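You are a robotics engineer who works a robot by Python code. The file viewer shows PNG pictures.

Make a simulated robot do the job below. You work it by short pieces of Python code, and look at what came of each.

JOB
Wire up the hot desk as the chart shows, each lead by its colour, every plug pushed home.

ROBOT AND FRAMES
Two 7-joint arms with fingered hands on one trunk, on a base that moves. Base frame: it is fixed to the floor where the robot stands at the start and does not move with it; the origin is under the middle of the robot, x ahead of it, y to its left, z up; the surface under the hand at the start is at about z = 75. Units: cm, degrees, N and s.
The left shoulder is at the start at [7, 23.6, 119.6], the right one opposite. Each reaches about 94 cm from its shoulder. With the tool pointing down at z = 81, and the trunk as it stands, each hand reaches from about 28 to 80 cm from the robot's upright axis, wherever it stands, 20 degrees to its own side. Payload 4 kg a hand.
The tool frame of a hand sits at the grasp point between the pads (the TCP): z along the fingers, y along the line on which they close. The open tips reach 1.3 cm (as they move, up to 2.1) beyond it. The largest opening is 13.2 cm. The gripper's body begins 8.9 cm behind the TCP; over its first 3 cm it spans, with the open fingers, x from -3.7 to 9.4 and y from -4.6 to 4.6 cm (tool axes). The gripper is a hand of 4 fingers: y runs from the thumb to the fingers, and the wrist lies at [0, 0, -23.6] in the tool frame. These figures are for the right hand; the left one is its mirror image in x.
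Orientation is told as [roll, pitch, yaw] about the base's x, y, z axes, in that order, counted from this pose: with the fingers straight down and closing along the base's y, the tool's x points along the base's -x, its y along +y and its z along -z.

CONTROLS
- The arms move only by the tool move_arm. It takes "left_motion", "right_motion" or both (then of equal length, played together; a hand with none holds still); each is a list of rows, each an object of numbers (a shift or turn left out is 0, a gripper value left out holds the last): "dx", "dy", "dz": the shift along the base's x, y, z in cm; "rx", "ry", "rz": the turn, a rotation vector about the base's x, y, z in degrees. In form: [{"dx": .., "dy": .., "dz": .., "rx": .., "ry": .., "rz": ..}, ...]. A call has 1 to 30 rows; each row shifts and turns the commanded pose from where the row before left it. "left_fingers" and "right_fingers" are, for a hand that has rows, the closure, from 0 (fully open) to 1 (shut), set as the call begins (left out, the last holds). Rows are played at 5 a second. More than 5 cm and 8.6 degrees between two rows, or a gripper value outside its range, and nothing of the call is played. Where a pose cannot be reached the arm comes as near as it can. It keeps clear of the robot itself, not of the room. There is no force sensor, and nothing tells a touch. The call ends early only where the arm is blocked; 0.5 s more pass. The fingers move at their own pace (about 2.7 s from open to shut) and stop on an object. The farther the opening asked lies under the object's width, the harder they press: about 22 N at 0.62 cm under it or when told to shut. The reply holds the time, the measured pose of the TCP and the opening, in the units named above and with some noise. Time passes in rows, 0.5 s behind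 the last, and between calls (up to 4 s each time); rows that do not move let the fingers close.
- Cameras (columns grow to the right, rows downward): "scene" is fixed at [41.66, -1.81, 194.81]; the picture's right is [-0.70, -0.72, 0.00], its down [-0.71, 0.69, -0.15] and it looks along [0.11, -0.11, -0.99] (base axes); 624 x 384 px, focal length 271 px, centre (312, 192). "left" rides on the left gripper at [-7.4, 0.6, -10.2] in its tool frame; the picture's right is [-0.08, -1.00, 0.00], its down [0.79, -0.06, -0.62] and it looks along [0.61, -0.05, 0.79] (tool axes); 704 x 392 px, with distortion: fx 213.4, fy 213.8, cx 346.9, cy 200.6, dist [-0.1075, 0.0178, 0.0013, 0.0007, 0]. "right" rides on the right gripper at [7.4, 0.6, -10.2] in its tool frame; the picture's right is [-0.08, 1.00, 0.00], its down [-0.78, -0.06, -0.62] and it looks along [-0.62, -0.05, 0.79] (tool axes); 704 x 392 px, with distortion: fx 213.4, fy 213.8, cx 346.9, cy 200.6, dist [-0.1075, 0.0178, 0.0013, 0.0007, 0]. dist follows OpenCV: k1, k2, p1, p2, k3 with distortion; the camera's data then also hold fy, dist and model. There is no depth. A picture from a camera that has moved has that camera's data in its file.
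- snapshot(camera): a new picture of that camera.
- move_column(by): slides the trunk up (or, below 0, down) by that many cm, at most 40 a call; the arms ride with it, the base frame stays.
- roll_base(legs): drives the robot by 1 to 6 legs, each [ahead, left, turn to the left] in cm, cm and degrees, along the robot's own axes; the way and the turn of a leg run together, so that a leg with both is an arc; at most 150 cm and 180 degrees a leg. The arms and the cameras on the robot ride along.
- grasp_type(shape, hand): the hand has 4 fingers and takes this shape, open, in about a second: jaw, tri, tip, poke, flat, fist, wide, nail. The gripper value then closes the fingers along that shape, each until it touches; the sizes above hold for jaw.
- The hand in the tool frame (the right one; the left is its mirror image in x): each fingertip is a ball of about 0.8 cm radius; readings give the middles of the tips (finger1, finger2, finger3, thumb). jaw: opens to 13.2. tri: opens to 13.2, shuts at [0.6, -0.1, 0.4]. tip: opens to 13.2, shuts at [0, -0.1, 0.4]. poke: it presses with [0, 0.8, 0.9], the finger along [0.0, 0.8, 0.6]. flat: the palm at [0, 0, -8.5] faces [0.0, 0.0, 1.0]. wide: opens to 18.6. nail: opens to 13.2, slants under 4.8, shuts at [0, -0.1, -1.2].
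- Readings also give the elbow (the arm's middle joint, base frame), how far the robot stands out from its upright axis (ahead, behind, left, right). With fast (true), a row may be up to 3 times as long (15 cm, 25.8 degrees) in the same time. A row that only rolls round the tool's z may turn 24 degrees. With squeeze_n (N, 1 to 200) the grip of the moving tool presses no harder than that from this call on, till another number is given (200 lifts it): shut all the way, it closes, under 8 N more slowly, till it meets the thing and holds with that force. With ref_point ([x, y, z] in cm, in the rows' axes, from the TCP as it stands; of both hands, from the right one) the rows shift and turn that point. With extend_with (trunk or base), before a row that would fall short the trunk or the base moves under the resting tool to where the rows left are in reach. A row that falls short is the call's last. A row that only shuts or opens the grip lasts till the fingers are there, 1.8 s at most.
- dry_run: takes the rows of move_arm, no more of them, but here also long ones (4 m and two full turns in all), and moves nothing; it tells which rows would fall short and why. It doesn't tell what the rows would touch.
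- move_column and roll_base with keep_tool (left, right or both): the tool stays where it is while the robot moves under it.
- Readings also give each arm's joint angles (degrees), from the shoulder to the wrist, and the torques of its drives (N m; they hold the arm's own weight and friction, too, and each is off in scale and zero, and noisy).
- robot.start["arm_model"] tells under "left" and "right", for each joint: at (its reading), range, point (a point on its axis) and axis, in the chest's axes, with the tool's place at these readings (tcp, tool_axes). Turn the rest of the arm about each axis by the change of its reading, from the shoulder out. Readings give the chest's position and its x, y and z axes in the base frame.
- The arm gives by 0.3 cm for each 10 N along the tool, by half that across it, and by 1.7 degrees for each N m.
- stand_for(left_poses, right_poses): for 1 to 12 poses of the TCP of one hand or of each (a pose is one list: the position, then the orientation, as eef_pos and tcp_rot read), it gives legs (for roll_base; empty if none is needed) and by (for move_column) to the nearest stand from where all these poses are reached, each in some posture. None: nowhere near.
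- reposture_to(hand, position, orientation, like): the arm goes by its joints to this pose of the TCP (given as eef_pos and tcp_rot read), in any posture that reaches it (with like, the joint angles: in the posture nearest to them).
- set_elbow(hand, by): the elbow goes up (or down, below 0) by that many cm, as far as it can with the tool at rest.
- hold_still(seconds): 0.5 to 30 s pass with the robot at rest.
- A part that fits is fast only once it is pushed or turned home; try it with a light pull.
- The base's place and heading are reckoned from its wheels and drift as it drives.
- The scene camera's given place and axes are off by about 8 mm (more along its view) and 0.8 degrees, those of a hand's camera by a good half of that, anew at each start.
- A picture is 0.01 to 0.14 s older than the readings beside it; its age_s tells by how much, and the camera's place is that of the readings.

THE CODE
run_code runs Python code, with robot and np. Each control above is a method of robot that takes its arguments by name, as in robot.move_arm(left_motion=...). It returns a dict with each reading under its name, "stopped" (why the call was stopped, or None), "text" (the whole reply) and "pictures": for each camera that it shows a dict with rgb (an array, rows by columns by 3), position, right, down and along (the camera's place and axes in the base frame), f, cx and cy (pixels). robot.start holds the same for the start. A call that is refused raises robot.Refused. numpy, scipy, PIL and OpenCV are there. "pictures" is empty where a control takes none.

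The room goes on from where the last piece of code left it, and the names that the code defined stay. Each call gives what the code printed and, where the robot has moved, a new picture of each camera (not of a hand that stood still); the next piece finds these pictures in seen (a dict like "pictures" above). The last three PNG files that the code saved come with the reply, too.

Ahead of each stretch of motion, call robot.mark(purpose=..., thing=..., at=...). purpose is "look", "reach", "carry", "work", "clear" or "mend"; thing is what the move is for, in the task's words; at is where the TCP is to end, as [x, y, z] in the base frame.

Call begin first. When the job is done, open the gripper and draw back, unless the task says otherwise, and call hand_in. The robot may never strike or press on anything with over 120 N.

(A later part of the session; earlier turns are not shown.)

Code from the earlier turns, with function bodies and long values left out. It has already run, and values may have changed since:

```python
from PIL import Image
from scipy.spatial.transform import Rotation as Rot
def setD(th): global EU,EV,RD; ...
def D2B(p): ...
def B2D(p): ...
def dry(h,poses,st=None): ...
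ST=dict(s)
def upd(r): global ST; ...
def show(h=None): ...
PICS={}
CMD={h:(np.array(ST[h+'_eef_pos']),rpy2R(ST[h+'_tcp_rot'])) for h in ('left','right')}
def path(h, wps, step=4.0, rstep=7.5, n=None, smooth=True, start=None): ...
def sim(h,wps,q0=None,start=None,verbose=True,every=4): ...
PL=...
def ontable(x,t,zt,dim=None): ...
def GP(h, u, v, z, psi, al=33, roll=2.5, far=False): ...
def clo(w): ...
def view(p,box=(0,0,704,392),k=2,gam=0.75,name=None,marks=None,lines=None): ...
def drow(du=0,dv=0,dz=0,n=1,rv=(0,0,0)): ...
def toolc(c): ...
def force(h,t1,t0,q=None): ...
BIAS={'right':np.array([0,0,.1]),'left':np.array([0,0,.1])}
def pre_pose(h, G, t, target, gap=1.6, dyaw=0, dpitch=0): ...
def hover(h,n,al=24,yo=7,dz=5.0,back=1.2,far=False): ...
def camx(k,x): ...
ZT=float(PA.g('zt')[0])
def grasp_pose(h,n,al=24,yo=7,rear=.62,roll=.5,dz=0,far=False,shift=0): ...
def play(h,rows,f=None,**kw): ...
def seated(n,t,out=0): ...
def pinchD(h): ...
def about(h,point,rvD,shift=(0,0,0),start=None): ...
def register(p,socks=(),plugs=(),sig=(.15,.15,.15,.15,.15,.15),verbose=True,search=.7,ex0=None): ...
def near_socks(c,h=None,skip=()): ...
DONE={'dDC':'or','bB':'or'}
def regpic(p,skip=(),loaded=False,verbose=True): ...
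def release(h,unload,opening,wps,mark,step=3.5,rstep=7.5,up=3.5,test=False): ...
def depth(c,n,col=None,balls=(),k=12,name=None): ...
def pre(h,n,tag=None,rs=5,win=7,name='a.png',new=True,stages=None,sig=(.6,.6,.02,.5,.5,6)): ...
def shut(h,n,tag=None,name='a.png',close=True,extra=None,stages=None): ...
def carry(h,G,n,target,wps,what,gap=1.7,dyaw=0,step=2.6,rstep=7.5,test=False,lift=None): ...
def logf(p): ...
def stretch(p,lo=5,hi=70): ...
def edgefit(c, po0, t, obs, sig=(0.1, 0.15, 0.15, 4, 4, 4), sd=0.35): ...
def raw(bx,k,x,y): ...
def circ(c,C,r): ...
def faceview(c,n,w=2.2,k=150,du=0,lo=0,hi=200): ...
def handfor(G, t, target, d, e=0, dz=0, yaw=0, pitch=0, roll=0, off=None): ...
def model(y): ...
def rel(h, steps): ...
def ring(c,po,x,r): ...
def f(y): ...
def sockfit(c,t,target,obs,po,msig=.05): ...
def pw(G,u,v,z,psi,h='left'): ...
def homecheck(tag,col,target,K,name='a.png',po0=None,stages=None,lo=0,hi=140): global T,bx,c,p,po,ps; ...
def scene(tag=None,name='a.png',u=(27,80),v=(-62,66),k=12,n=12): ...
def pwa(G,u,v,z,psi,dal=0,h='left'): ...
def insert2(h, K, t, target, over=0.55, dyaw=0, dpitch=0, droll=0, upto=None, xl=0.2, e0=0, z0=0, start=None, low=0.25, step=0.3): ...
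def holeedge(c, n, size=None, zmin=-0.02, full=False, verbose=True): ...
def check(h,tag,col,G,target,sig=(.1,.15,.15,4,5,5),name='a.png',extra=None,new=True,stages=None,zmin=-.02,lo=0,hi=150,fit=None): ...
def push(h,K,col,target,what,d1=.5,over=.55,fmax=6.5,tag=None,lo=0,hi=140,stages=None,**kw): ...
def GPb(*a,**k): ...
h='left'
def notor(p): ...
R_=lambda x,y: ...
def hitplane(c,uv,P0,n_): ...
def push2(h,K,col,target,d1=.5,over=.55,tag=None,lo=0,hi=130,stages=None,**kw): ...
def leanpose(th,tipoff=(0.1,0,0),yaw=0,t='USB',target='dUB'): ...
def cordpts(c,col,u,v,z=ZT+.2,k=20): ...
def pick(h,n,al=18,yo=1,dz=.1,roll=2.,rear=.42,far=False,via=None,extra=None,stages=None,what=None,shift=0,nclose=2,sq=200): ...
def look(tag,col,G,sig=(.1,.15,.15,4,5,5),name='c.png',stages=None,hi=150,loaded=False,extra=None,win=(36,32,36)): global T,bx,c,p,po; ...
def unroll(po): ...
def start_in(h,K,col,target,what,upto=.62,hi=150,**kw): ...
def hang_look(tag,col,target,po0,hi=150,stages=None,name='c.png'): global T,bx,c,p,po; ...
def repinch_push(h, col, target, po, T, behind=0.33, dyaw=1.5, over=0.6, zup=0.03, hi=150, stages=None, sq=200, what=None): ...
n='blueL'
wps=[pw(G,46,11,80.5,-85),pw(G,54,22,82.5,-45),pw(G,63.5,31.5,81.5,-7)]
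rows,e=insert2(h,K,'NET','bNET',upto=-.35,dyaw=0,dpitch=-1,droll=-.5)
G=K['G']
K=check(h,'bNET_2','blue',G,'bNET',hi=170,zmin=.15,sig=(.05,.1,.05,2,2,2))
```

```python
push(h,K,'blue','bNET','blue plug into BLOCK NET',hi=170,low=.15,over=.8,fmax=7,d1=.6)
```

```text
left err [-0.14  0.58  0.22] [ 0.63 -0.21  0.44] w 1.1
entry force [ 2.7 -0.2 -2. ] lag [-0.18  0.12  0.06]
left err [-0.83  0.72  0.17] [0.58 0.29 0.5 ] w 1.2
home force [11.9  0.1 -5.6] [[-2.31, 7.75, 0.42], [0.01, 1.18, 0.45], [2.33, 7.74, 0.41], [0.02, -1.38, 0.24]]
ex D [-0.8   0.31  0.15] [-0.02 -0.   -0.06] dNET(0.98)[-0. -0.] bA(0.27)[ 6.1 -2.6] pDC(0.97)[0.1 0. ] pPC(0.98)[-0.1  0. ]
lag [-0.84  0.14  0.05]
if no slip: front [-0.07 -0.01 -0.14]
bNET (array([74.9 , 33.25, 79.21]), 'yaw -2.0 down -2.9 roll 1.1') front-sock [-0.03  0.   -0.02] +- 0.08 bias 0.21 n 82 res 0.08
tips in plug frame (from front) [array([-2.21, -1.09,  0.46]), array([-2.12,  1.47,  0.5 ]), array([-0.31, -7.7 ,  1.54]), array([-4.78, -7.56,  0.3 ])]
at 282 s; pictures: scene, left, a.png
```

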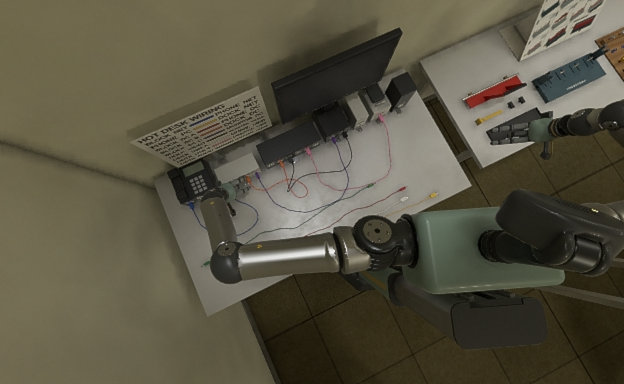

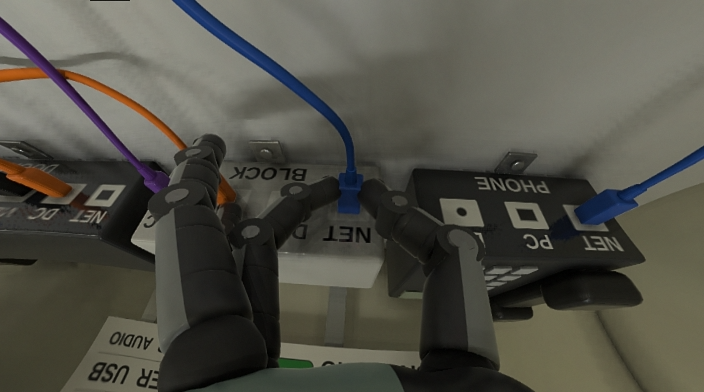

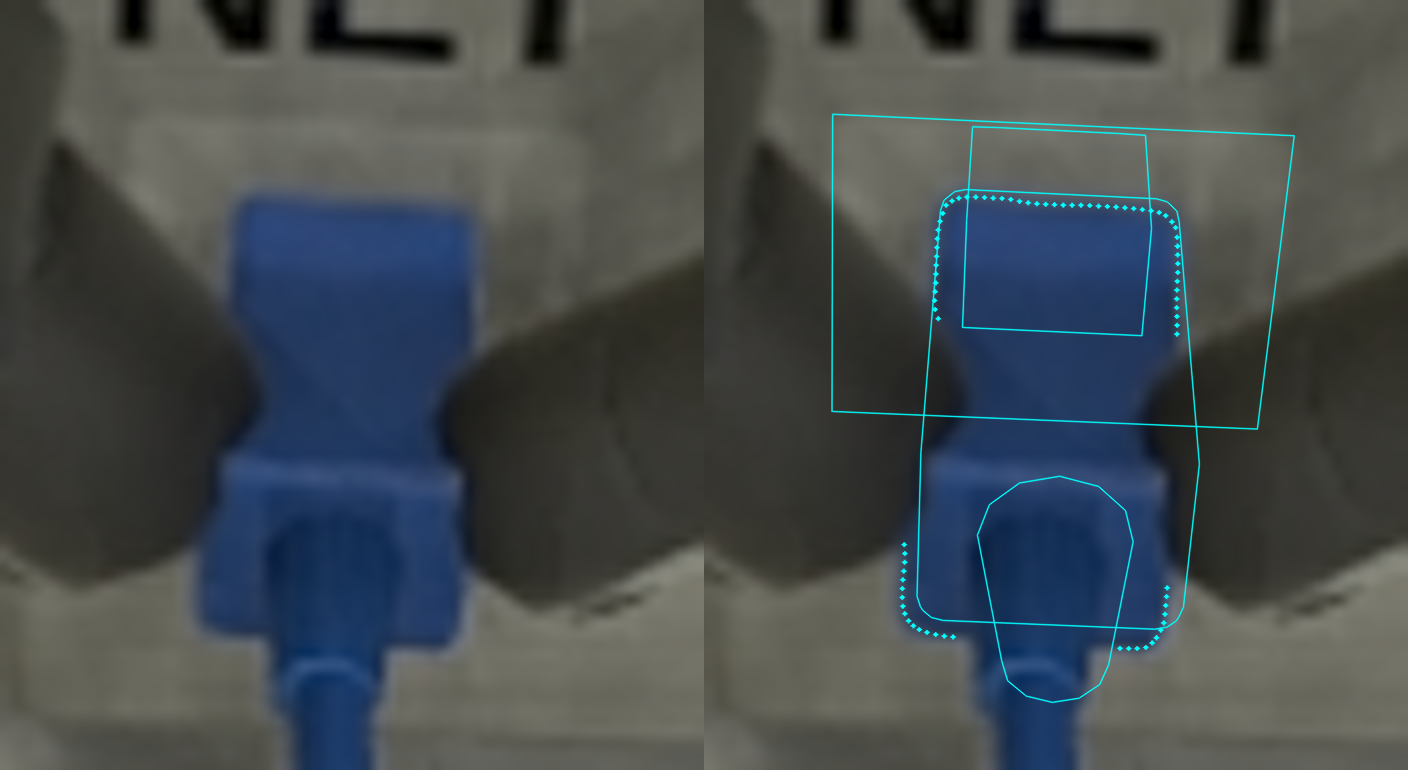

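```python
play(h,drow(du=.35,dv=-.1,dz=.12));print(force(h,ST[h+'_joint torques'],K['t0'])[0],ST[h+'_fingertips'])
homecheck('bNET_home2','blue','bNET',K,hi=170)
```

```text
left err [-1.13  0.81  0.08] [0.6  0.59 0.4 ] w 1.21
[16.4  0.7 -7.7] [[-2.31, 7.75, 0.42], [0.01, 1.18, 0.45], [2.33, 7.74, 0.41], [0.05, -1.2, 0.19]]
ex D [-1.12  0.39  0.04] [-0.1   0.   -0.03] dNET(0.98)[-0.  0.] bA(0.27)[ 6.1 -2.4] pDC(0.97)[ 0.2 -0. ] pPC(0.98)[-0.2 -0. ]
lag [-1.16  0.23 -0.06]
if no slip: front [-0.04 -0.03 -0.14]
bNET (array([74.92, 33.23, 79.21]), 'yaw -1.5 down -2.7 roll 1.1') front-sock [-0.01 -0.01 -0.02] +- 0.08 bias 0.22 n 75 res 0.08
tips in plug frame (from front) [array([-2.21, -1.08,  0.46]), array([-2.1 ,  1.31,  0.57]), array([-0.37, -7.7 ,  1.54]), array([-4.83, -7.53,  0.29])]
at 282 s; pictures: scene, a.png
```

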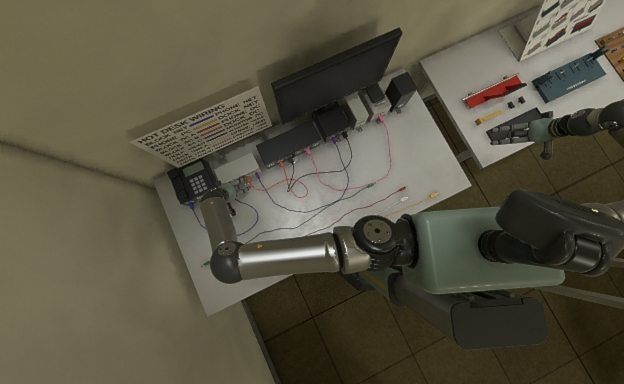

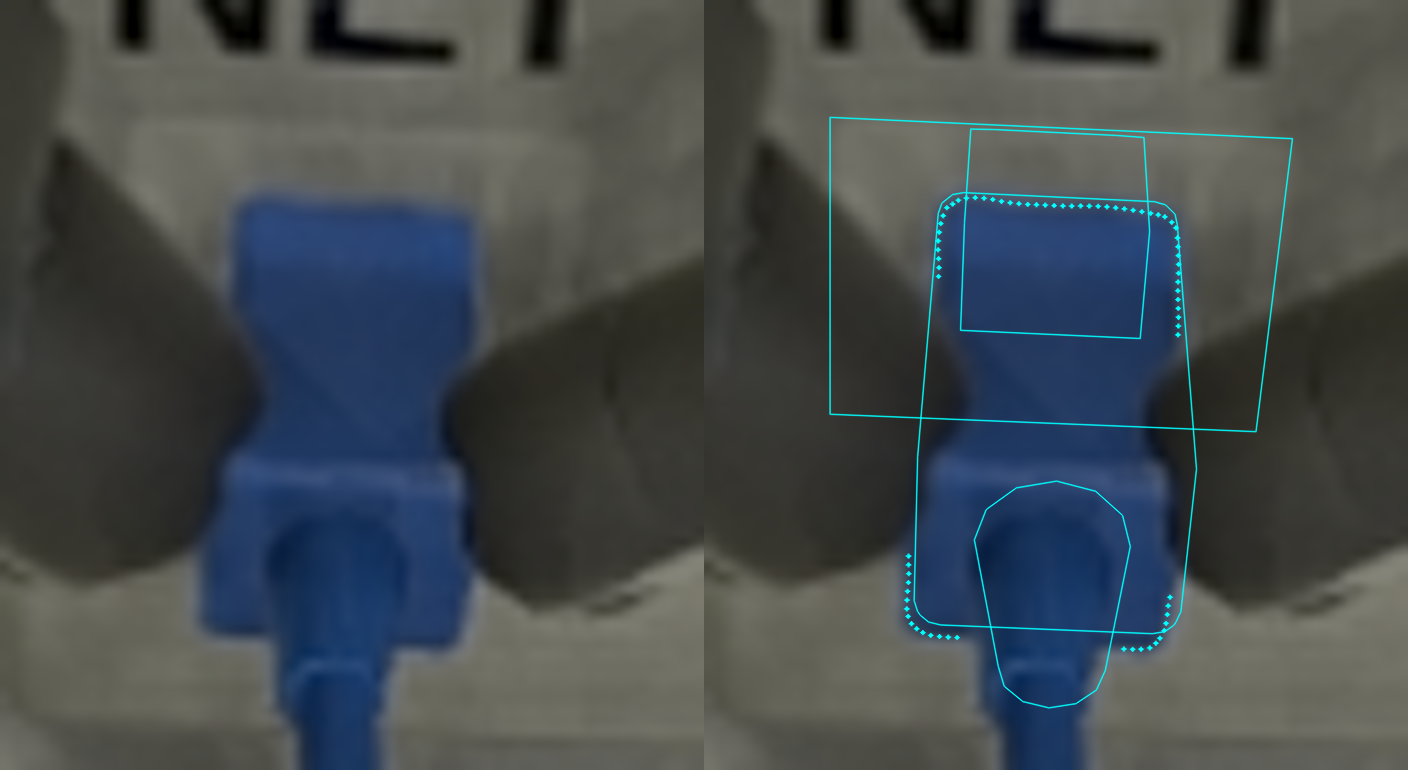

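```python
DONE['bNET']='blue';n='greenL';PL[n]=[49.9,55.2,92.]
hv=hover(h,n,al=18,yo=1,dz=4.2)
wps=[GP(h,63,40,84,28,18,2),GP(h,53,49,82.5,75,18,2),hv]
gp=grasp_pose(h,n,al=18,yo=1,dz=.1,roll=2,rear=.42)
release(h,1.1,2.2,wps+[gp],None,test=True);sim(h,wps+[gp],every=4)
release(h,1.1,2.2,wps,dict(purpose='reach',thing='green lead, left plug',at=hv[0].tolist()),rstep=8.2)
c=pre(h,n,rs=14,win=7);print(ST[h+'_fingertips'])
```

```text
every row is in reach
left fingertips at the last pose, as now bent (base frame): [[71.9, 30.6, 75.6], [66.4, 34.6, 76.0], [73.3, 34.7, 77.1], [63.9, 35.3, 76.2]]
0 [  59.  101. -105.   85.  -26.    8.   14.] 0.0 [ 42.  31. 130.]
4 [  60.  116. -108.   97.  -28.   -1.   36.] 0.0 [ 34.  32. 134.]
8 [  64.  119. -114.   94.  -31.   -6.   59.] 0.0 [ 32.  32. 133.]
12 [  72.  115. -126.   80.  -33.   -3.   82.] 0.0 [ 33.  32. 131.]
13 [  78.  109. -139.   73.  -28.    0.   87.] 0.0 [ 36.  32. 128.]
left err [-0.21  0.65  0.22] [ 0.74 -0.02  0.47] w 1.22
left err [0.14 0.49 0.13] [0.11 0.41 0.02] w 2.29
left D [50.09 53.66 80.59] rpy [2.2, 18.1, -106.5] w 2.29 q [78.4, 116.6, -128.0, 77.8, -37.4, -3.2, 79.3] el [ 32.  32. 130.]
ex D [ 0.05  0.03 -0.01] [0. 0. 0.] 
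bias [0.1  0.35 0.09]
plug x [ 0.12 -0.01 -0.   -0.    0.03  2.92  0.49] +- [0.04 0.01 0.02 0.5  0.5  0.58 0.09] n 83 res 0.09
greenL [49.81 55.76 94.92]
[[-2.33, 10.24, -1.22], [-0.04, 1.9, 0.53], [2.28, 10.28, -1.3], [0.0, -2.08, 0.44]]
at 287 s; pictures: scene, left, a.png
```

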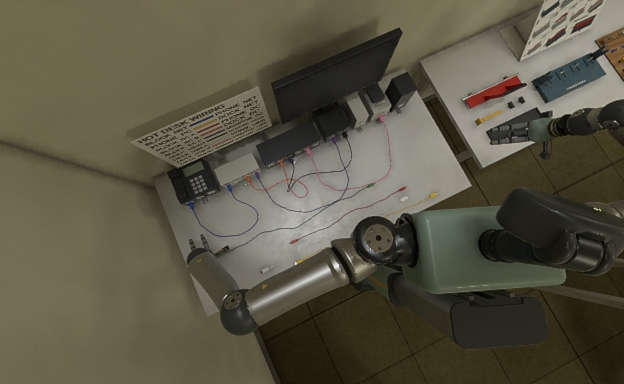

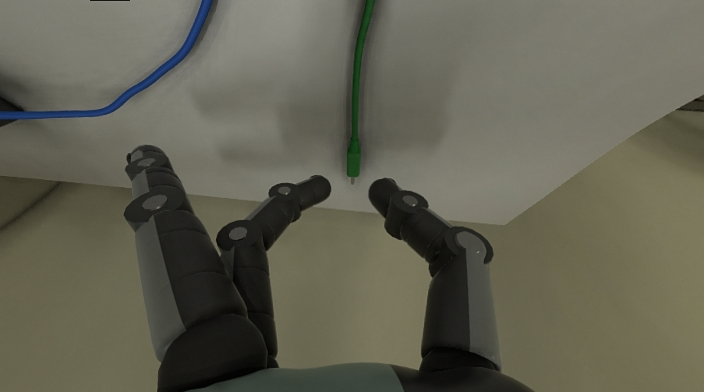

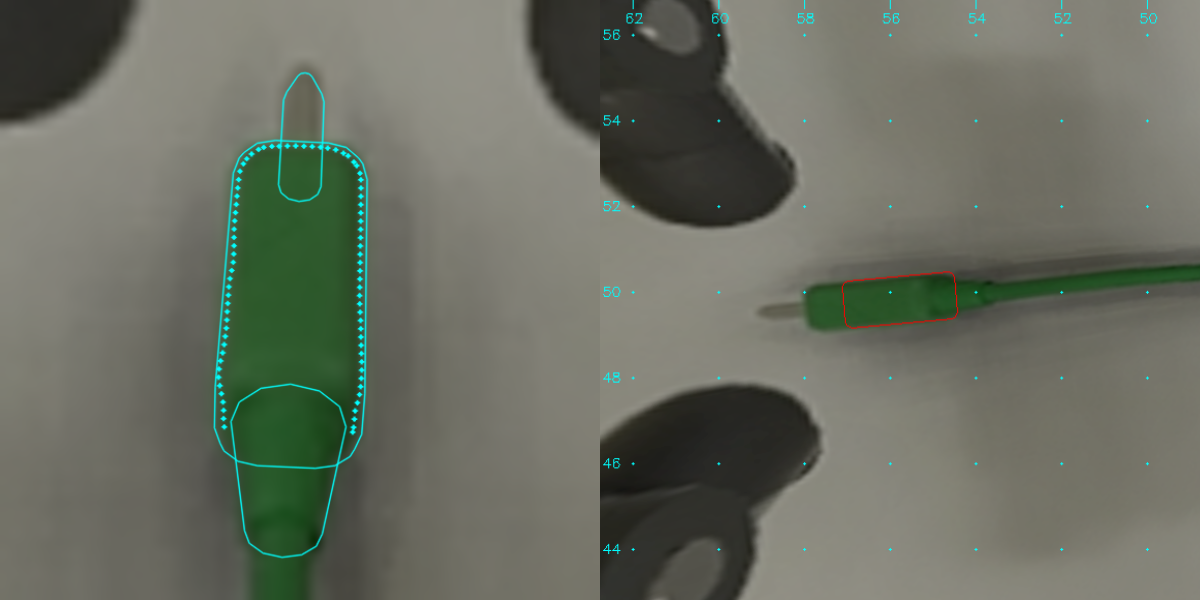

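```python
G=pick(h,n,what='green lead, left plug',dz=.0,roll=2.5,yo=1,rear=.55)
```

```text
left err [-0.12  0.48  0.29] [0.25 0.81 0.43] w 2.29
force [ 0.7  0.  -8.3]
left err [-0.1   0.49  0.24] [0.29 0.34 0.37] w 0.93
[[-2.29, 9.0, -0.24], [0.0, 0.93, 0.37], [2.26, 8.95, -0.19], [0.02, -1.3, 0.17]] force [ 1.2  1.2 -7.8]
ex D [-0.12  0.1   0.08] [0. 0. 0.] 
lag [-0.12  0.1   0.08]
plug x [ 0.03 -0.11  0.01 -2.1   1.71  0.33  0.28] +- [0.06 0.01 0.05 2.98 1.71 0.6  0.16] n 48 res 0.12
(array([49.71, 55.78, 75.66]), 'yaw 95.2 down 1.7 roll -2.1') half height 0.55
tips in plug frame (from front) [array([-2.04, -0.93,  0.46]), array([-2.05,  1.31,  0.66]), array([ 0.02, -7.75,  1.21]), array([-4.3 , -7.68, -0.37])]
at 290 s; pictures: scene, left, a.png
```

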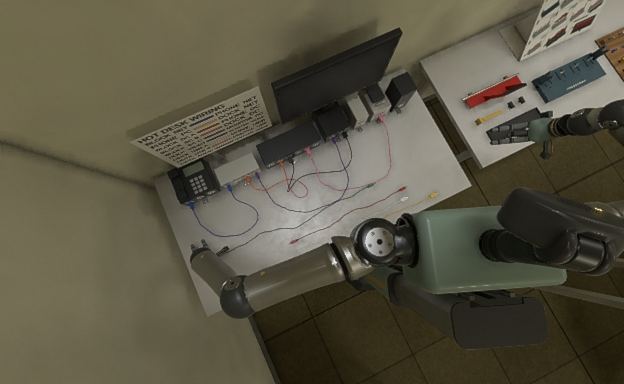

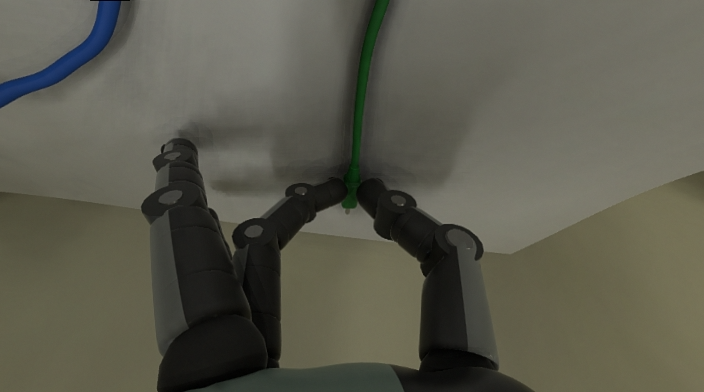

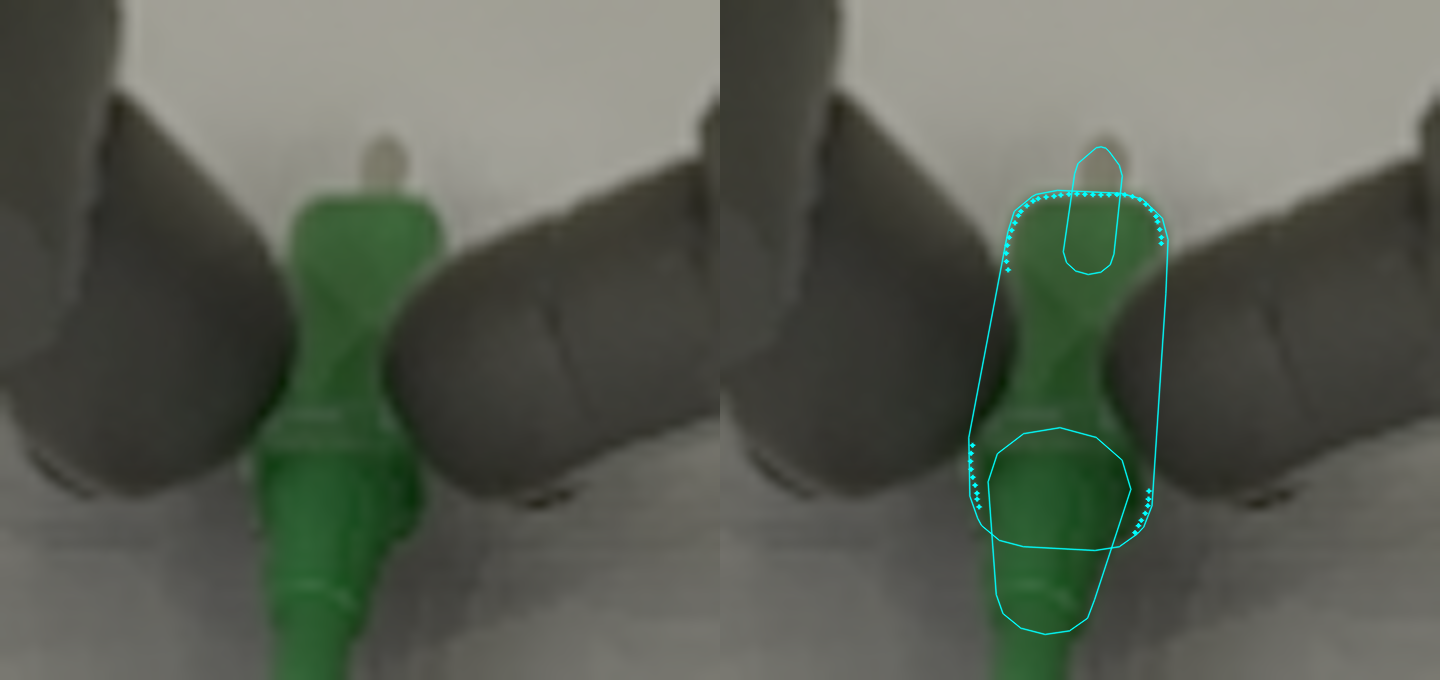

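```python
po=ontable((49.71,55.78,94.9),'AUD',ZT);p=PICS['greenL_shut'];c=regpic(p,loaded=True);T=toolc(c);G=(T[1].T@(po[0]-T[0]),T[1].T@po[1])
pp=pre_pose(h,G,'AUD','dAUD',1.0,dyaw=-3)
robot.mark(purpose='carry',thing='green lead to DOCK AUDIO',at=pp[0].tolist())
play(h,drow(dz=.7)+drow(dz=1.3))
G=look('green_lift','green',G,sig=(.1,.15,.15,1,3,4))
w=[pw(G,51,48,81,85),pw(G,55,28,84,55),pw(G,60,8,84.5,25),pw(G,65,-7.5,83,2),(pp[0]+D2B((-1.8,0,.6)),pp[1]),pp]
print(dry(h,w+[(pp[0]+D2B((3,0,0)),pp[1])],ST)['text'][:300]);sim(h,w,every=3)
```

```text
ex D [-0.12  0.1   0.08] [0. 0. 0.] 
left err [-0.08  0.56  0.07] [0.41 0.16 0.31] w 0.89
ex D [-0.09  0.03 -0.06] [0. 0. 0.] 
lag [-0.09  0.03 -0.06] [[-2.25, 7.78, 0.42], [0.01, 1.02, 0.41], [2.27, 8.46, 0.15], [-0.02, -1.36, 0.24]]
plug x [ 0.02 -0.   -0.07 -0.28  2.33  0.77  0.26] +- [0.09 0.01 0.07 0.97 1.89 0.53 0.16] n 53 res 0.17
(array([49.74, 55.73, 77.44]), 'yaw 95.7 down 2.4 roll -0.3')
tips in plug frame (from front) [array([-2.06, -0.99,  0.54]), array([-2.09,  1.39,  0.61])]
every row is in reach
left fingertips at the last pose, as now bent (base frame): [[62.9, -38.9, 79.3], [67.5, -33.4, 79.7], [66.6, -41.0, 81.0], [68.3, -31.2, 79.8]]
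0 [  77.  117. -128.   84.  -36.   -9.   81.] 0.0 [ 32.  32. 130.]
3 [  70.  123. -119.  109.  -37.  -23.   76.] 0.0 [ 29.  32. 133.]
6 [  68.  122. -116.  126.  -37.  -33.   70.] 0.0 [ 29.  32. 134.]
9 [  69.  112. -114.  136.  -42.  -43.   70.] 0.0 [ 35.  32. 132.]
12 [  70.   93. -111.  140.  -54.  -49.   79.] 0.0 [ 46.  30. 128.]
15 [  73.   72. -109.  135.  -63.  -49.   84.] 0.0 [ 56.  23. 124.]
18 [  72.   63. -106.  116.  -53.  -37.   62.] 0.0 [ 60.  18. 122.]
at 292 s; pictures: scene, left, c.png
```

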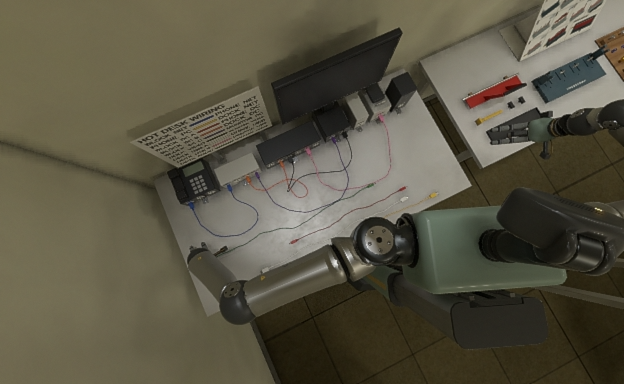

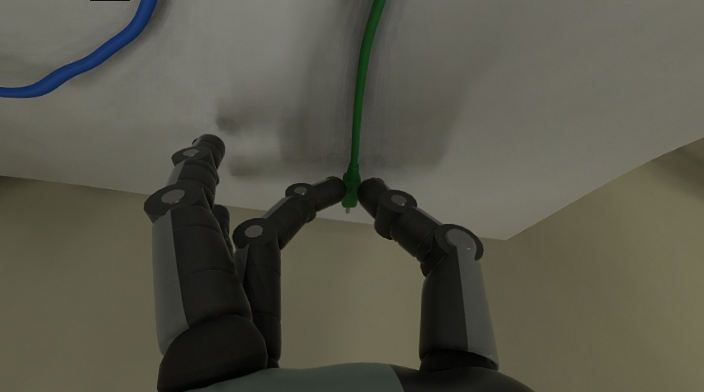

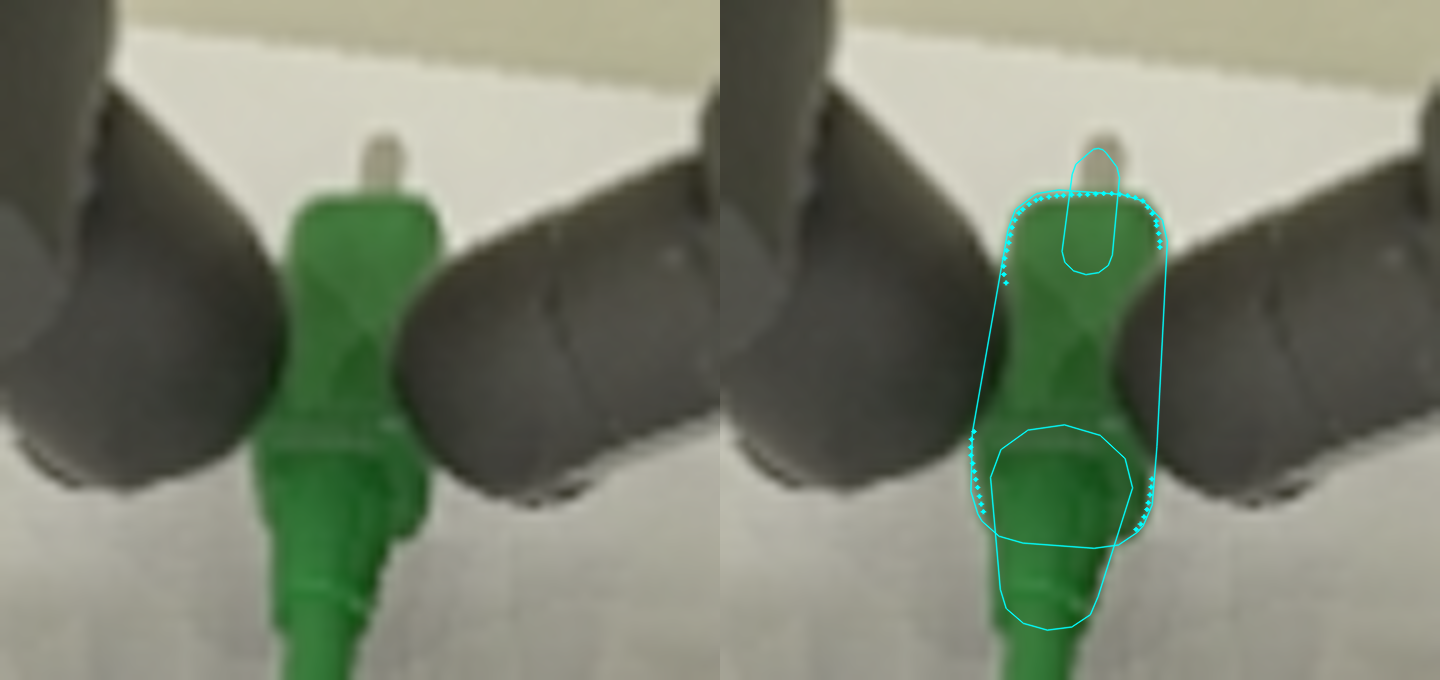

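```python
po=unroll(po);Rp=po[1]@Rot.from_euler('YZ',[-2.,-.6],degrees=True).as_matrix();G=(T[1].T@(po[0]-T[0]),T[1].T@Rp)
pp=handfor(G,'AUD','dAUD',-1.0,yaw=-2.5,roll=-4.5)
w=[pw(G,51.5,48,81,85),pw(G,57,28,83.5,52),pw(G,63,8,84,20),pw(G,66.5,-7.5,83,0),(pp[0]+D2B((-1.6,0,.7)),pp[1]),pp]
sim(h,w,every=4);rows=path(h,w,step=3.3,rstep=7.5);print(len(rows))
play(h,rows);show(h);print(ST[h+'_fingertips'])
K=check(h,'dAUD_1','green',G,'dAUD',hi=130,sig=(.08,.12,.08,1,2,3))
q=scene(name='b.png')
```

```text
0 [  77.  117. -127.   84.  -36.   -7.   81.] 0.0 [ 32.  32. 130.]
4 [  70.  122. -117.  114.  -38.  -23.   73.] 0.0 [ 29.  32. 133.]
8 [  69.  114. -112.  130.  -41.  -35.   67.] 0.0 [ 34.  32. 132.]
12 [  72.   91. -108.  135.  -53.  -42.   71.] 0.0 [ 47.  29. 127.]
16 [  72.   68. -106.  124.  -53.  -39.   65.] 0.0 [ 58.  21. 123.]
17 [  70.   67. -106.  117.  -45.  -35.   57.] 0.0 [ 58.  20. 123.]
22
left err [-0.08  0.47 -0.06] [ 0.19 -0.11  0.4 ] w 0.0
left D [71.29 -8.96 80.05] rpy [6.9, 18.7, 160.8] w 0.0 q [71.0, 68.5, -106.8, 118.3, -44.5, -35.2, 56.6] el [ 58.  21. 123.]
[[-2.29, 7.73, 0.42], [-0.11, 0.39, 0.43], [2.27, 7.78, 0.35], [0.01, -0.71, 0.26]]
ex D [-0.17  0.07  0.01] [-0.08  0.01 -0.12] dNET(0.98)[-0. -0.] dUA(0.41)[0.3 4.4] dAUD(0.98)[0.1 0. ] drv(0.98)[-0.1 -0. ]
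dAUD hole offset [-0.006 -0.013] res 0.004 
lag [-0.17  0.04  0.02]
plug x [0. 0. 0. 0. 0. 0. 0.] +- [0.08 0.12 0.08 1.   2.   3.   0.25] n 0 res nan
(array([72.12, -9.2 , 79.31]), 'yaw -2.5 down -0.1 roll -4.4') front-sock [-2.56  0.13  0.02] tip-sock [-1.17  0.07  0.03]
idle tip [ 73.09 -16.86  81.51] clear when home -0.41
tips in plug frame (from front) [array([-2.13, -0.37,  0.49]), array([-2.05,  0.74,  0.64])]
at 297 s; pictures: scene, left, a.png, b.png
```

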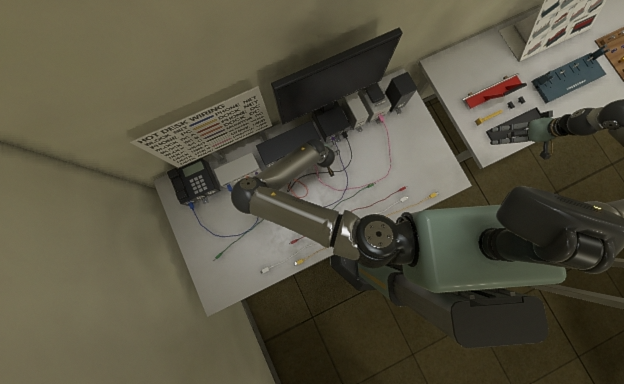

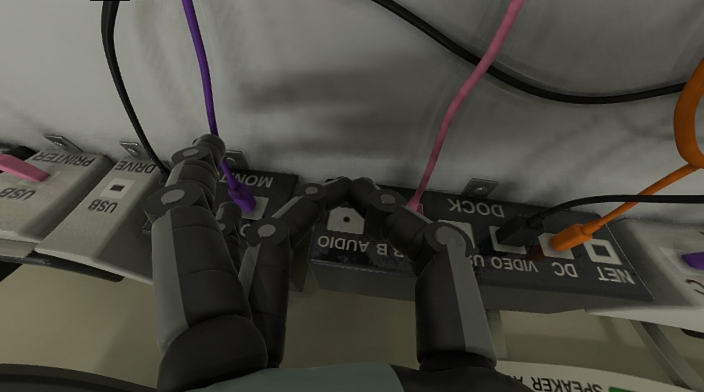

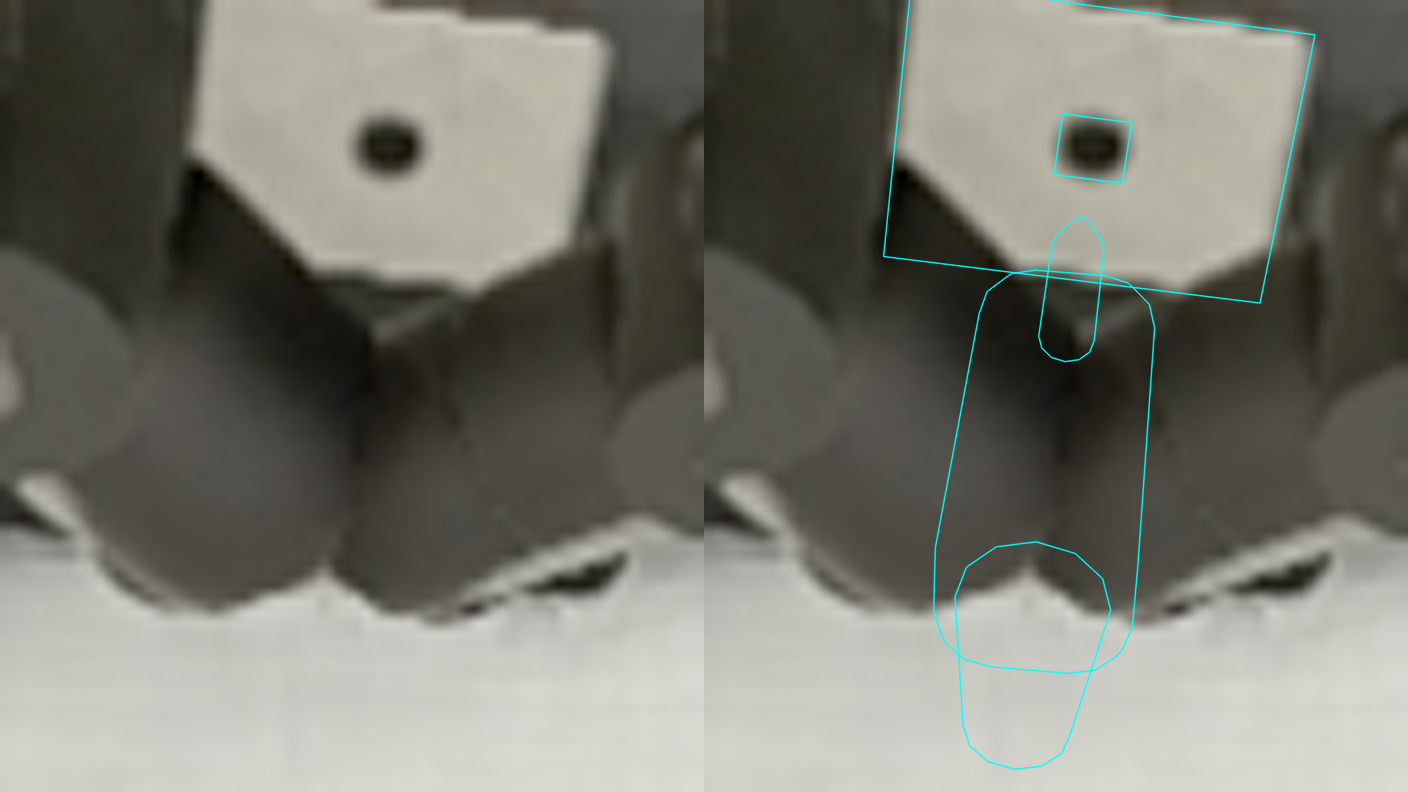

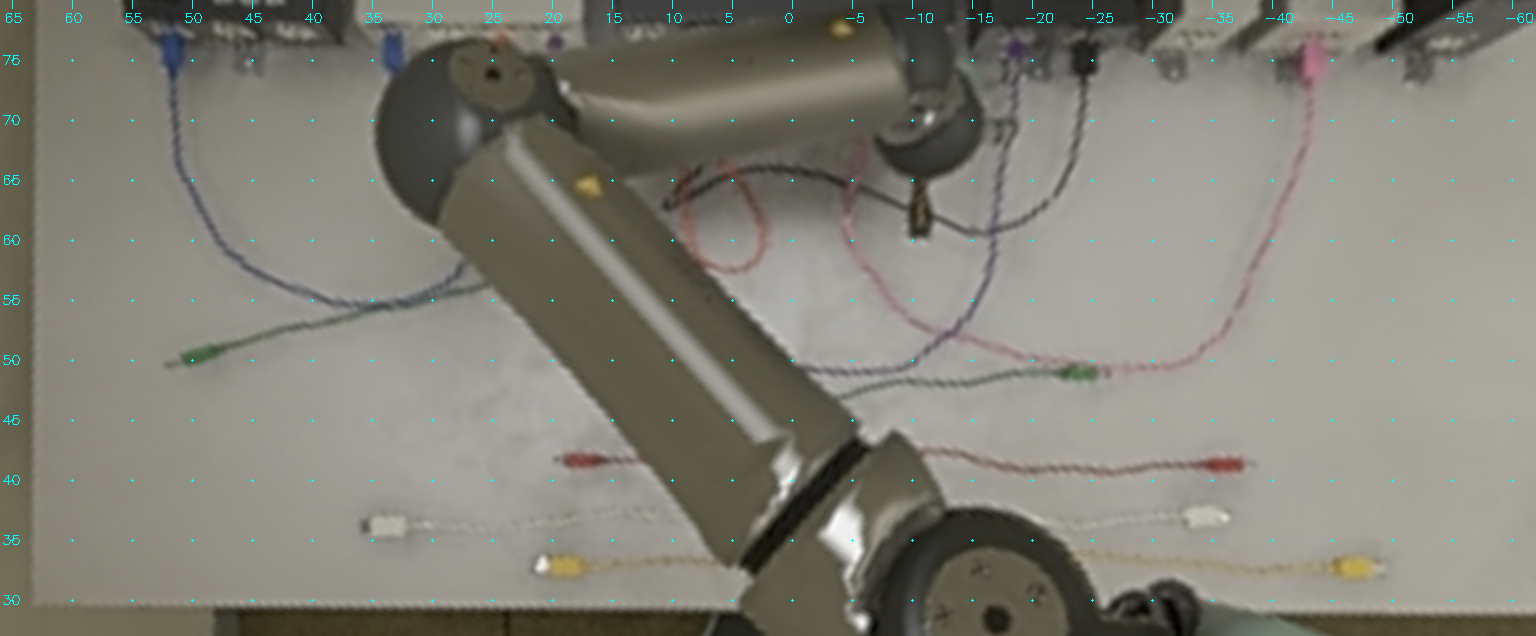

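```python
for al in (0,10,18):
    for nm,ps_ in (('spk',[GP(h,64,-40,84,-30,al,0),GP(h,68,-52,81,-3,al,0),GP(h,74.5,-52.8,79.5,-3,al,0)]),('greenR',[GP(h,60,-14,84,-40,al,0),GP(h,49,-22,81,-93,al,0),GP(h,49,-23,76,-93,al,0)])):
        print(al,nm,dry(h,ps_,ST)['text'][:420].replace('\n',' | '));print(sim(h,ps_,verbose=False).round(0))
```

```text
0 spk left hand would fall short: row 3 (row 3: joint 2, 3 at its end (1 is at the shoulder); short by 4.2 cm and 0.0 degrees; the last pose is in reach with the trunk moved by -5.0 cm; with extend_with the robot looks for a place from which the rows are in reach) | left fingertips at the last pose, as now bent (base frame): [[49.4, -79.8, 79.7], [54.2, -73.8, 79.7], [53.6, -81.6, 79.8], [54.6, -72.8, 80.0]]
[  84.  -20. -144.   35.  -46.   35.   92.]
0 greenR every row is in reach | left fingertips at the last pose, as now bent (base frame): [[33.1, -32.2, 76.2], [39.0, -37.0, 76.2], [31.3, -36.5, 76.3], [40.0, -37.4, 76.5]]
[  70.   28. -113.  120.  -70.  -31.   20.]
10 spk left hand would fall short: row 3 (row 3: joint 2 at its end (1 is at the shoulder); short by 1.7 cm and 0.0 degrees; another posture of the arm reaches the last pose; with extend_with the robot looks for a place from which the rows are in reach) | left fingertips at the last pose, as now bent (base frame): [[49.4, -79.8, 79.3], [54.2, -73.8, 79.7], [53.6, -81.5, 80.1], [54.5, -72.8, 80.0]]
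[  77.  -20. -119.   27.  -63.    5.   73.]
10 greenR every row is in reach | left fingertips at the last pose, as now bent (base frame): [[33.0, -32.3, 75.8], [39.0, -37.0, 76.2], [31.3, -36.4, 76.6], [40.1, -37.4, 76.5]]
[  67.   39. -113.  125.  -55.  -37.    4.]
18 spk every row is in reach | left fingertips at the last pose, as now bent (base frame): [[49.4, -79.8, 79.0], [54.2, -73.8, 79.7], [53.5, -81.5, 80.5], [54.5, -72.8, 79.9]]
[  73.  -20. -103.   27.  -65.  -18.   66.]
18 greenR every row is in reach | left fingertips at the last pose, as now bent (base frame): [[33.0, -32.3, 75.5], [39.0, -37.0, 76.2], [31.3, -36.4, 77.0], [40.1, -37.4, 76.4]]
[  64.   49. -114.  127.  -40.  -38.  -13.]
at 297 s; pictures: scene
```

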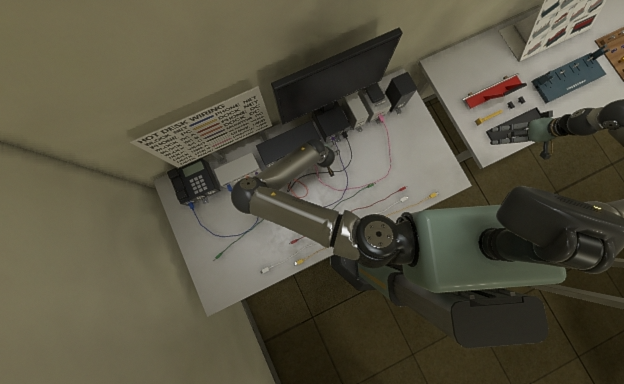

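```python
show(); print(ST['right_fingertips'],BIAS)
R_=RD.T@CMD['right'][1];print(R_.round(2))
h='right'
for al in (5,18):
    ps_=[GP(h,46,-50,93,-60,al,0),GP(h,49,-23,82,-92,al,0),GP(h,49,-23,76,-92,al,0),GP(h,60,-38,84,-45,al,0),GP(h,68,-52,81,3,al,0),GP(h,74.5,-52.8,79.5,3,al,0)]
    print(dry(h,ps_,ST)['text'][:500]);sim(h,ps_,every=3)
```

```text
left D [71.29 -8.96 80.05] rpy [6.9, 18.7, 160.8] w 0.0 q [71.0, 68.5, -106.8, 118.3, -44.5, -35.2, 56.6] el [ 58.  21. 123.]
right D [ 40.42 -73.46 101.55] rpy [2.8, -11.9, -40.3] w 2.48 q [116.4, 86.6, -109.5, 131.2, -83.6, -0.9, 44.5] el [  7. -80. 130.]
[[2.26, 10.31, -1.22], [-0.07, 1.99, 0.51], [-2.26, 10.16, -1.2], [-0.06, -2.23, 0.25]] {'right': array([0. , 0. , 0.1]), 'left': array([0.17893982, 0.2948765 , 0.08779609])}
[[-0.91  0.37  0.21]
 [ 0.37  0.93 -0.03]
 [-0.21  0.05 -0.98]]
right hand would fall short: row 2, 3 (row 2: joint 5, 7 at its end (1 is at the shoulder); short by 9.4 cm and 10.0 degrees; another posture of the arm reaches the last pose; with extend_with the robot looks for a place from which the rows are in reach)
right fingertips at the last pose, as now bent (base frame): [[54.6, -63.0, 80.9], [54.7, -71.7, 79.4], [59.0, -64.4, 81.2], [53.6, -75.7, 79.6]]
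0 [ 115.   81. -112.  134.  -81.   -3.   59.] 0.0 [ 10. -81. 131.]
3 [ 108.   55. -114.  139.  -77.   -8.  105.] 0.0 [ 25. -79. 134.]
6 [ 100.   29. -112.  133.  -76.   -8.  142.] 0.0 [ 39. -72. 133.]
9 [  92.    8. -111.  122.  -76.  -10.  166.] 0.0 [ 46. -61. 129.]
12 [  77.   -6. -105.   99.  -81.  -13.  169.] 2.9 [ 48. -52. 120.]
15 [  70.  -10. -108.   90.  -81.  -21.  163.] 0.0 [ 47. -50. 116.]
18 [  79.    0. -107.   94.  -78.  -16.  134.] 0.0 [ 47. -56. 121.]
21 [  85.    9. -108.   93.  -72.  -11.  101.] 0.0 [ 46. -61. 125.]
24 [  87.   14. -113.   87.  -64.   -6.   67.] 0.0 [ 45. -64. 126.]
27 [  87.   11. -119.   69.  -57.    5.   36.] 0.0 [ 45. -63. 125.]
28 [  84.    4. -121.   53.  -56.   11.   30.] 0.0 [ 47. -59. 124.]
right hand would fall short: row 2, 3, 4 (row 2: joint 5, 7 at its end (1 is at the shoulder); short by 19.7 cm and 22.0 degrees; another posture of the arm reaches the last pose; with extend_with the robot looks for a place from which the rows are in reach)
right fingertips at the last pose, as now bent (base frame): [[54.3, -62.9, 80.3], [54.7, -71.7, 79.4], [58.5, -64.3, 81.6], [53.6, -75.7, 79.6]]
0 [ 114.   81. -111.  136.  -81.   -5.   60.] 0.0 [ 10. -81. 131.]
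3 [ 105.   51. -113.  141.  -81.  -16.  113.] 1.1 [ 28. -78. 134.]
6 [ 103.   15. -117.  136.  -81.  -14.  160.] 0.0 [ 44. -65. 135.]
9 [  94.   -3. -115.  115.  -81.   -7.  169.] 2.6 [ 49. -55. 130.]
12 [  84.  -20. -115.   87.  -81.   -2.  169.] 5.4 [ 49. -45. 124.]
15 [  76.  -20. -118.   84.  -81.  -14.  169.] 2.1 [ 48. -44. 120.]
18 [  86.  -13. -119.   94.  -77.  -15.  148.] 0.0 [ 49. -49. 125.]
21 [  93.   -0. -122.  101.  -66.  -18.  118.] 0.0 [ 48. -57. 129.]
24 [  96.   11. -129.  100.  -48.  -18.   81.] 0.0 [ 45. -63. 130.]
27 [  95.   14. -136.   86.  -34.   -5.   48.] 0.0 [ 44. -65. 130.]
28 [  92.   10. -136.   75.  -33.    0.   46.] 0.0 [ 45. -63. 128.]
at 297 s; pictures: scene
```

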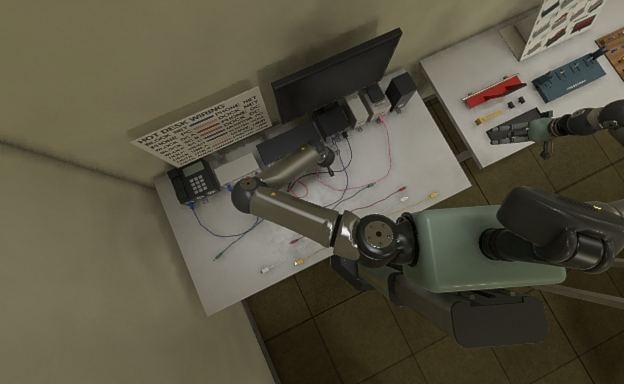

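```python
h='left';BIAS[h]=D2B((0,.35,.1));n='greenR';PL[n]=[49.1,-23.0,-93.]
a=GP(h,66.5,-10,85,-8,14,2);hv=hover(h,n,al=8,yo=0,dz=4.6)
wps=[GP(h,57,-16,84,-50,10,1),hv];print(dry(h,[a]+wps,ST)['text'][:300])
robot.mark(purpose='mend',thing='green lead, right plug (left one slipped)',at=hv[0].tolist())
play(h,path(h,[(CMD[h][0]+D2B((-1,0,2)),CMD[h][1]),a],step=2.5))
r=upd(robot.grasp_type(shape='nail',hand=h));print(r['text'][:300]);print(ST[h+'_fingertips'],ST[h+'_grip_width'])
robot.mark(purpose='reach',thing='green lead, right plug',at=hv[0].tolist())
play(h,path(h,wps,step=2.5,rstep=7),clo(2.1));print(ST[h+'_fingertips'])
c=pre(h,n,rs=12,win=7)
```

```text
every row is in reach
left fingertips at the last pose, as now bent (base frame): [[33.8, -30.5, 80.7], [39.8, -35.3, 80.6], [32.1, -34.7, 81.3], [40.8, -35.7, 80.8]]
left err [-0.08  0.56  0.14] [-0.06 -0.2   0.19] w 0.0
clock: 299.1
left_eef_pos: [59.88, -29.62, 85.5]
left_tcp_rot: [1.7, 14.2, 154.5]
left_grip_width: 13.15
left_shape: nail
left_fingertips: [[-2.34, 9.89, -0.95], [-0.01, 7.04, 0.65], [2.25, 9.85, -1.0], [-0.05, -6.82, 0.7]]
left_joint angles: [77.5, 67.0, -103.5, 129.1, -66.6, -32.5, 71.3]
left_join
[[-2.34, 9.89, -0.95], [-0.01, 7.04, 0.65], [2.25, 9.85, -1.0], [-0.05, -6.82, 0.7]] 13.15
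left err [-0.13  0.53  0.21] [-0.11 -0.12 -0.03] w 2.17
[[-2.32, 10.04, -0.99], [-0.03, 1.9, -1.13], [2.31, 9.99, -0.83], [-0.02, -2.11, -1.19]]
ex D [ 0.01 -0.05  0.1 ] [-0.03 -0.02 -0.02] drv(0.98)[-0.  0.] spk(0.15)[-0.1 -1.7]
bias [0.01 0.3  0.2 ]
plug x [ 0.1   0.   -0.    0.03  0.03 -0.17  0.37] +- [0.04 0.01 0.02 0.5  0.5  0.74 0.1 ] n 79 res 0.11
greenR [ 49.04 -23.92 -93.17]
at 302 s; pictures: scene, left, a.png
```

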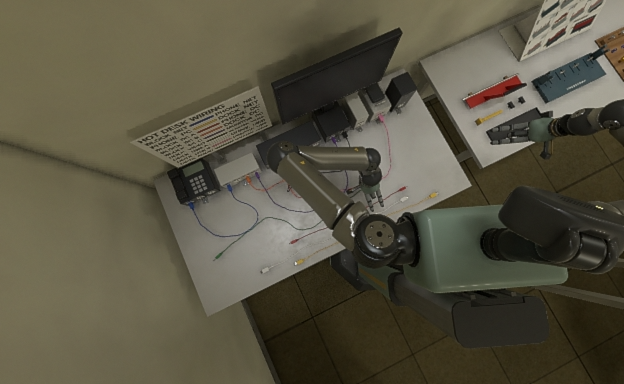

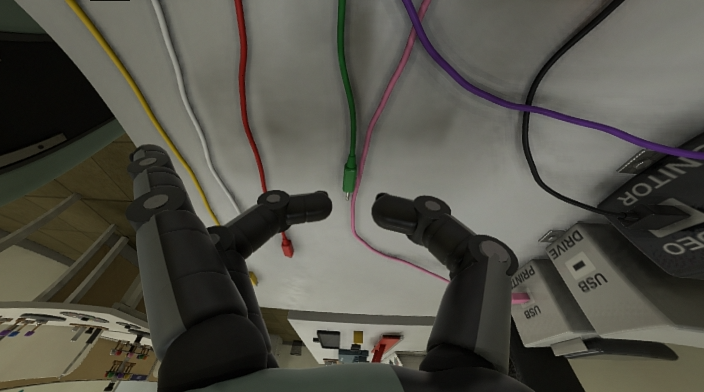

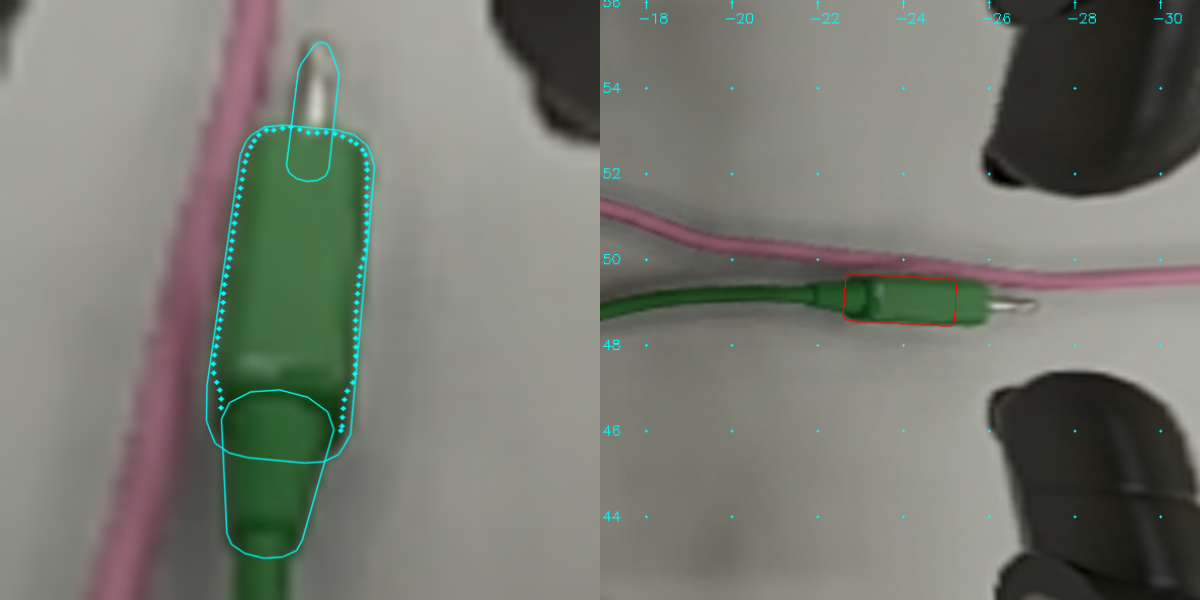

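```python
p=PICS['greenR_pre'];T=toolc(c)
Image.fromarray(view(stretch(p,0,150),(110,120,530,290),4,gam=.6)).save('c.png')
Image.fromarray(view(stretch(p,0,150),(290,170,410,240),14,gam=.6)).save('d.png')
for nm,uv in dict(fk=(273,198),tk=(432,206),fk2=(222,238),tk2=(490,252),ik=(150,160),ik2=(150,202)).items():
    x0=-.9 if nm[0]!='i' else -3.2
    X=hitplane(c,uv,T[0]+T[1][:,0]*x0,T[1][:,0]);print(nm,((X-T[0])@T[1]).round(2))
print([B2D(T[0]+T[1]@t_).round(2) for t_ in p['tips']])
```

```text
fk [-0.9   3.94 -1.84]
tk [-0.9  -4.05 -1.76]
fk2 [-0.9   5.28 -4.54]
tk2 [-0.9  -5.73 -4.67]
ik [-3.2   8.66 -2.67]
ik2 [-3.2   6.66 -5.27]
[array([ 39.36, -17.79,  82.09]), array([ 47.39, -20.45,  82.23]), array([ 39.2 , -22.39,  82.58]), array([ 51.39, -20.66,  82.13])]
at 302 s; pictures: c.png, d.png
```

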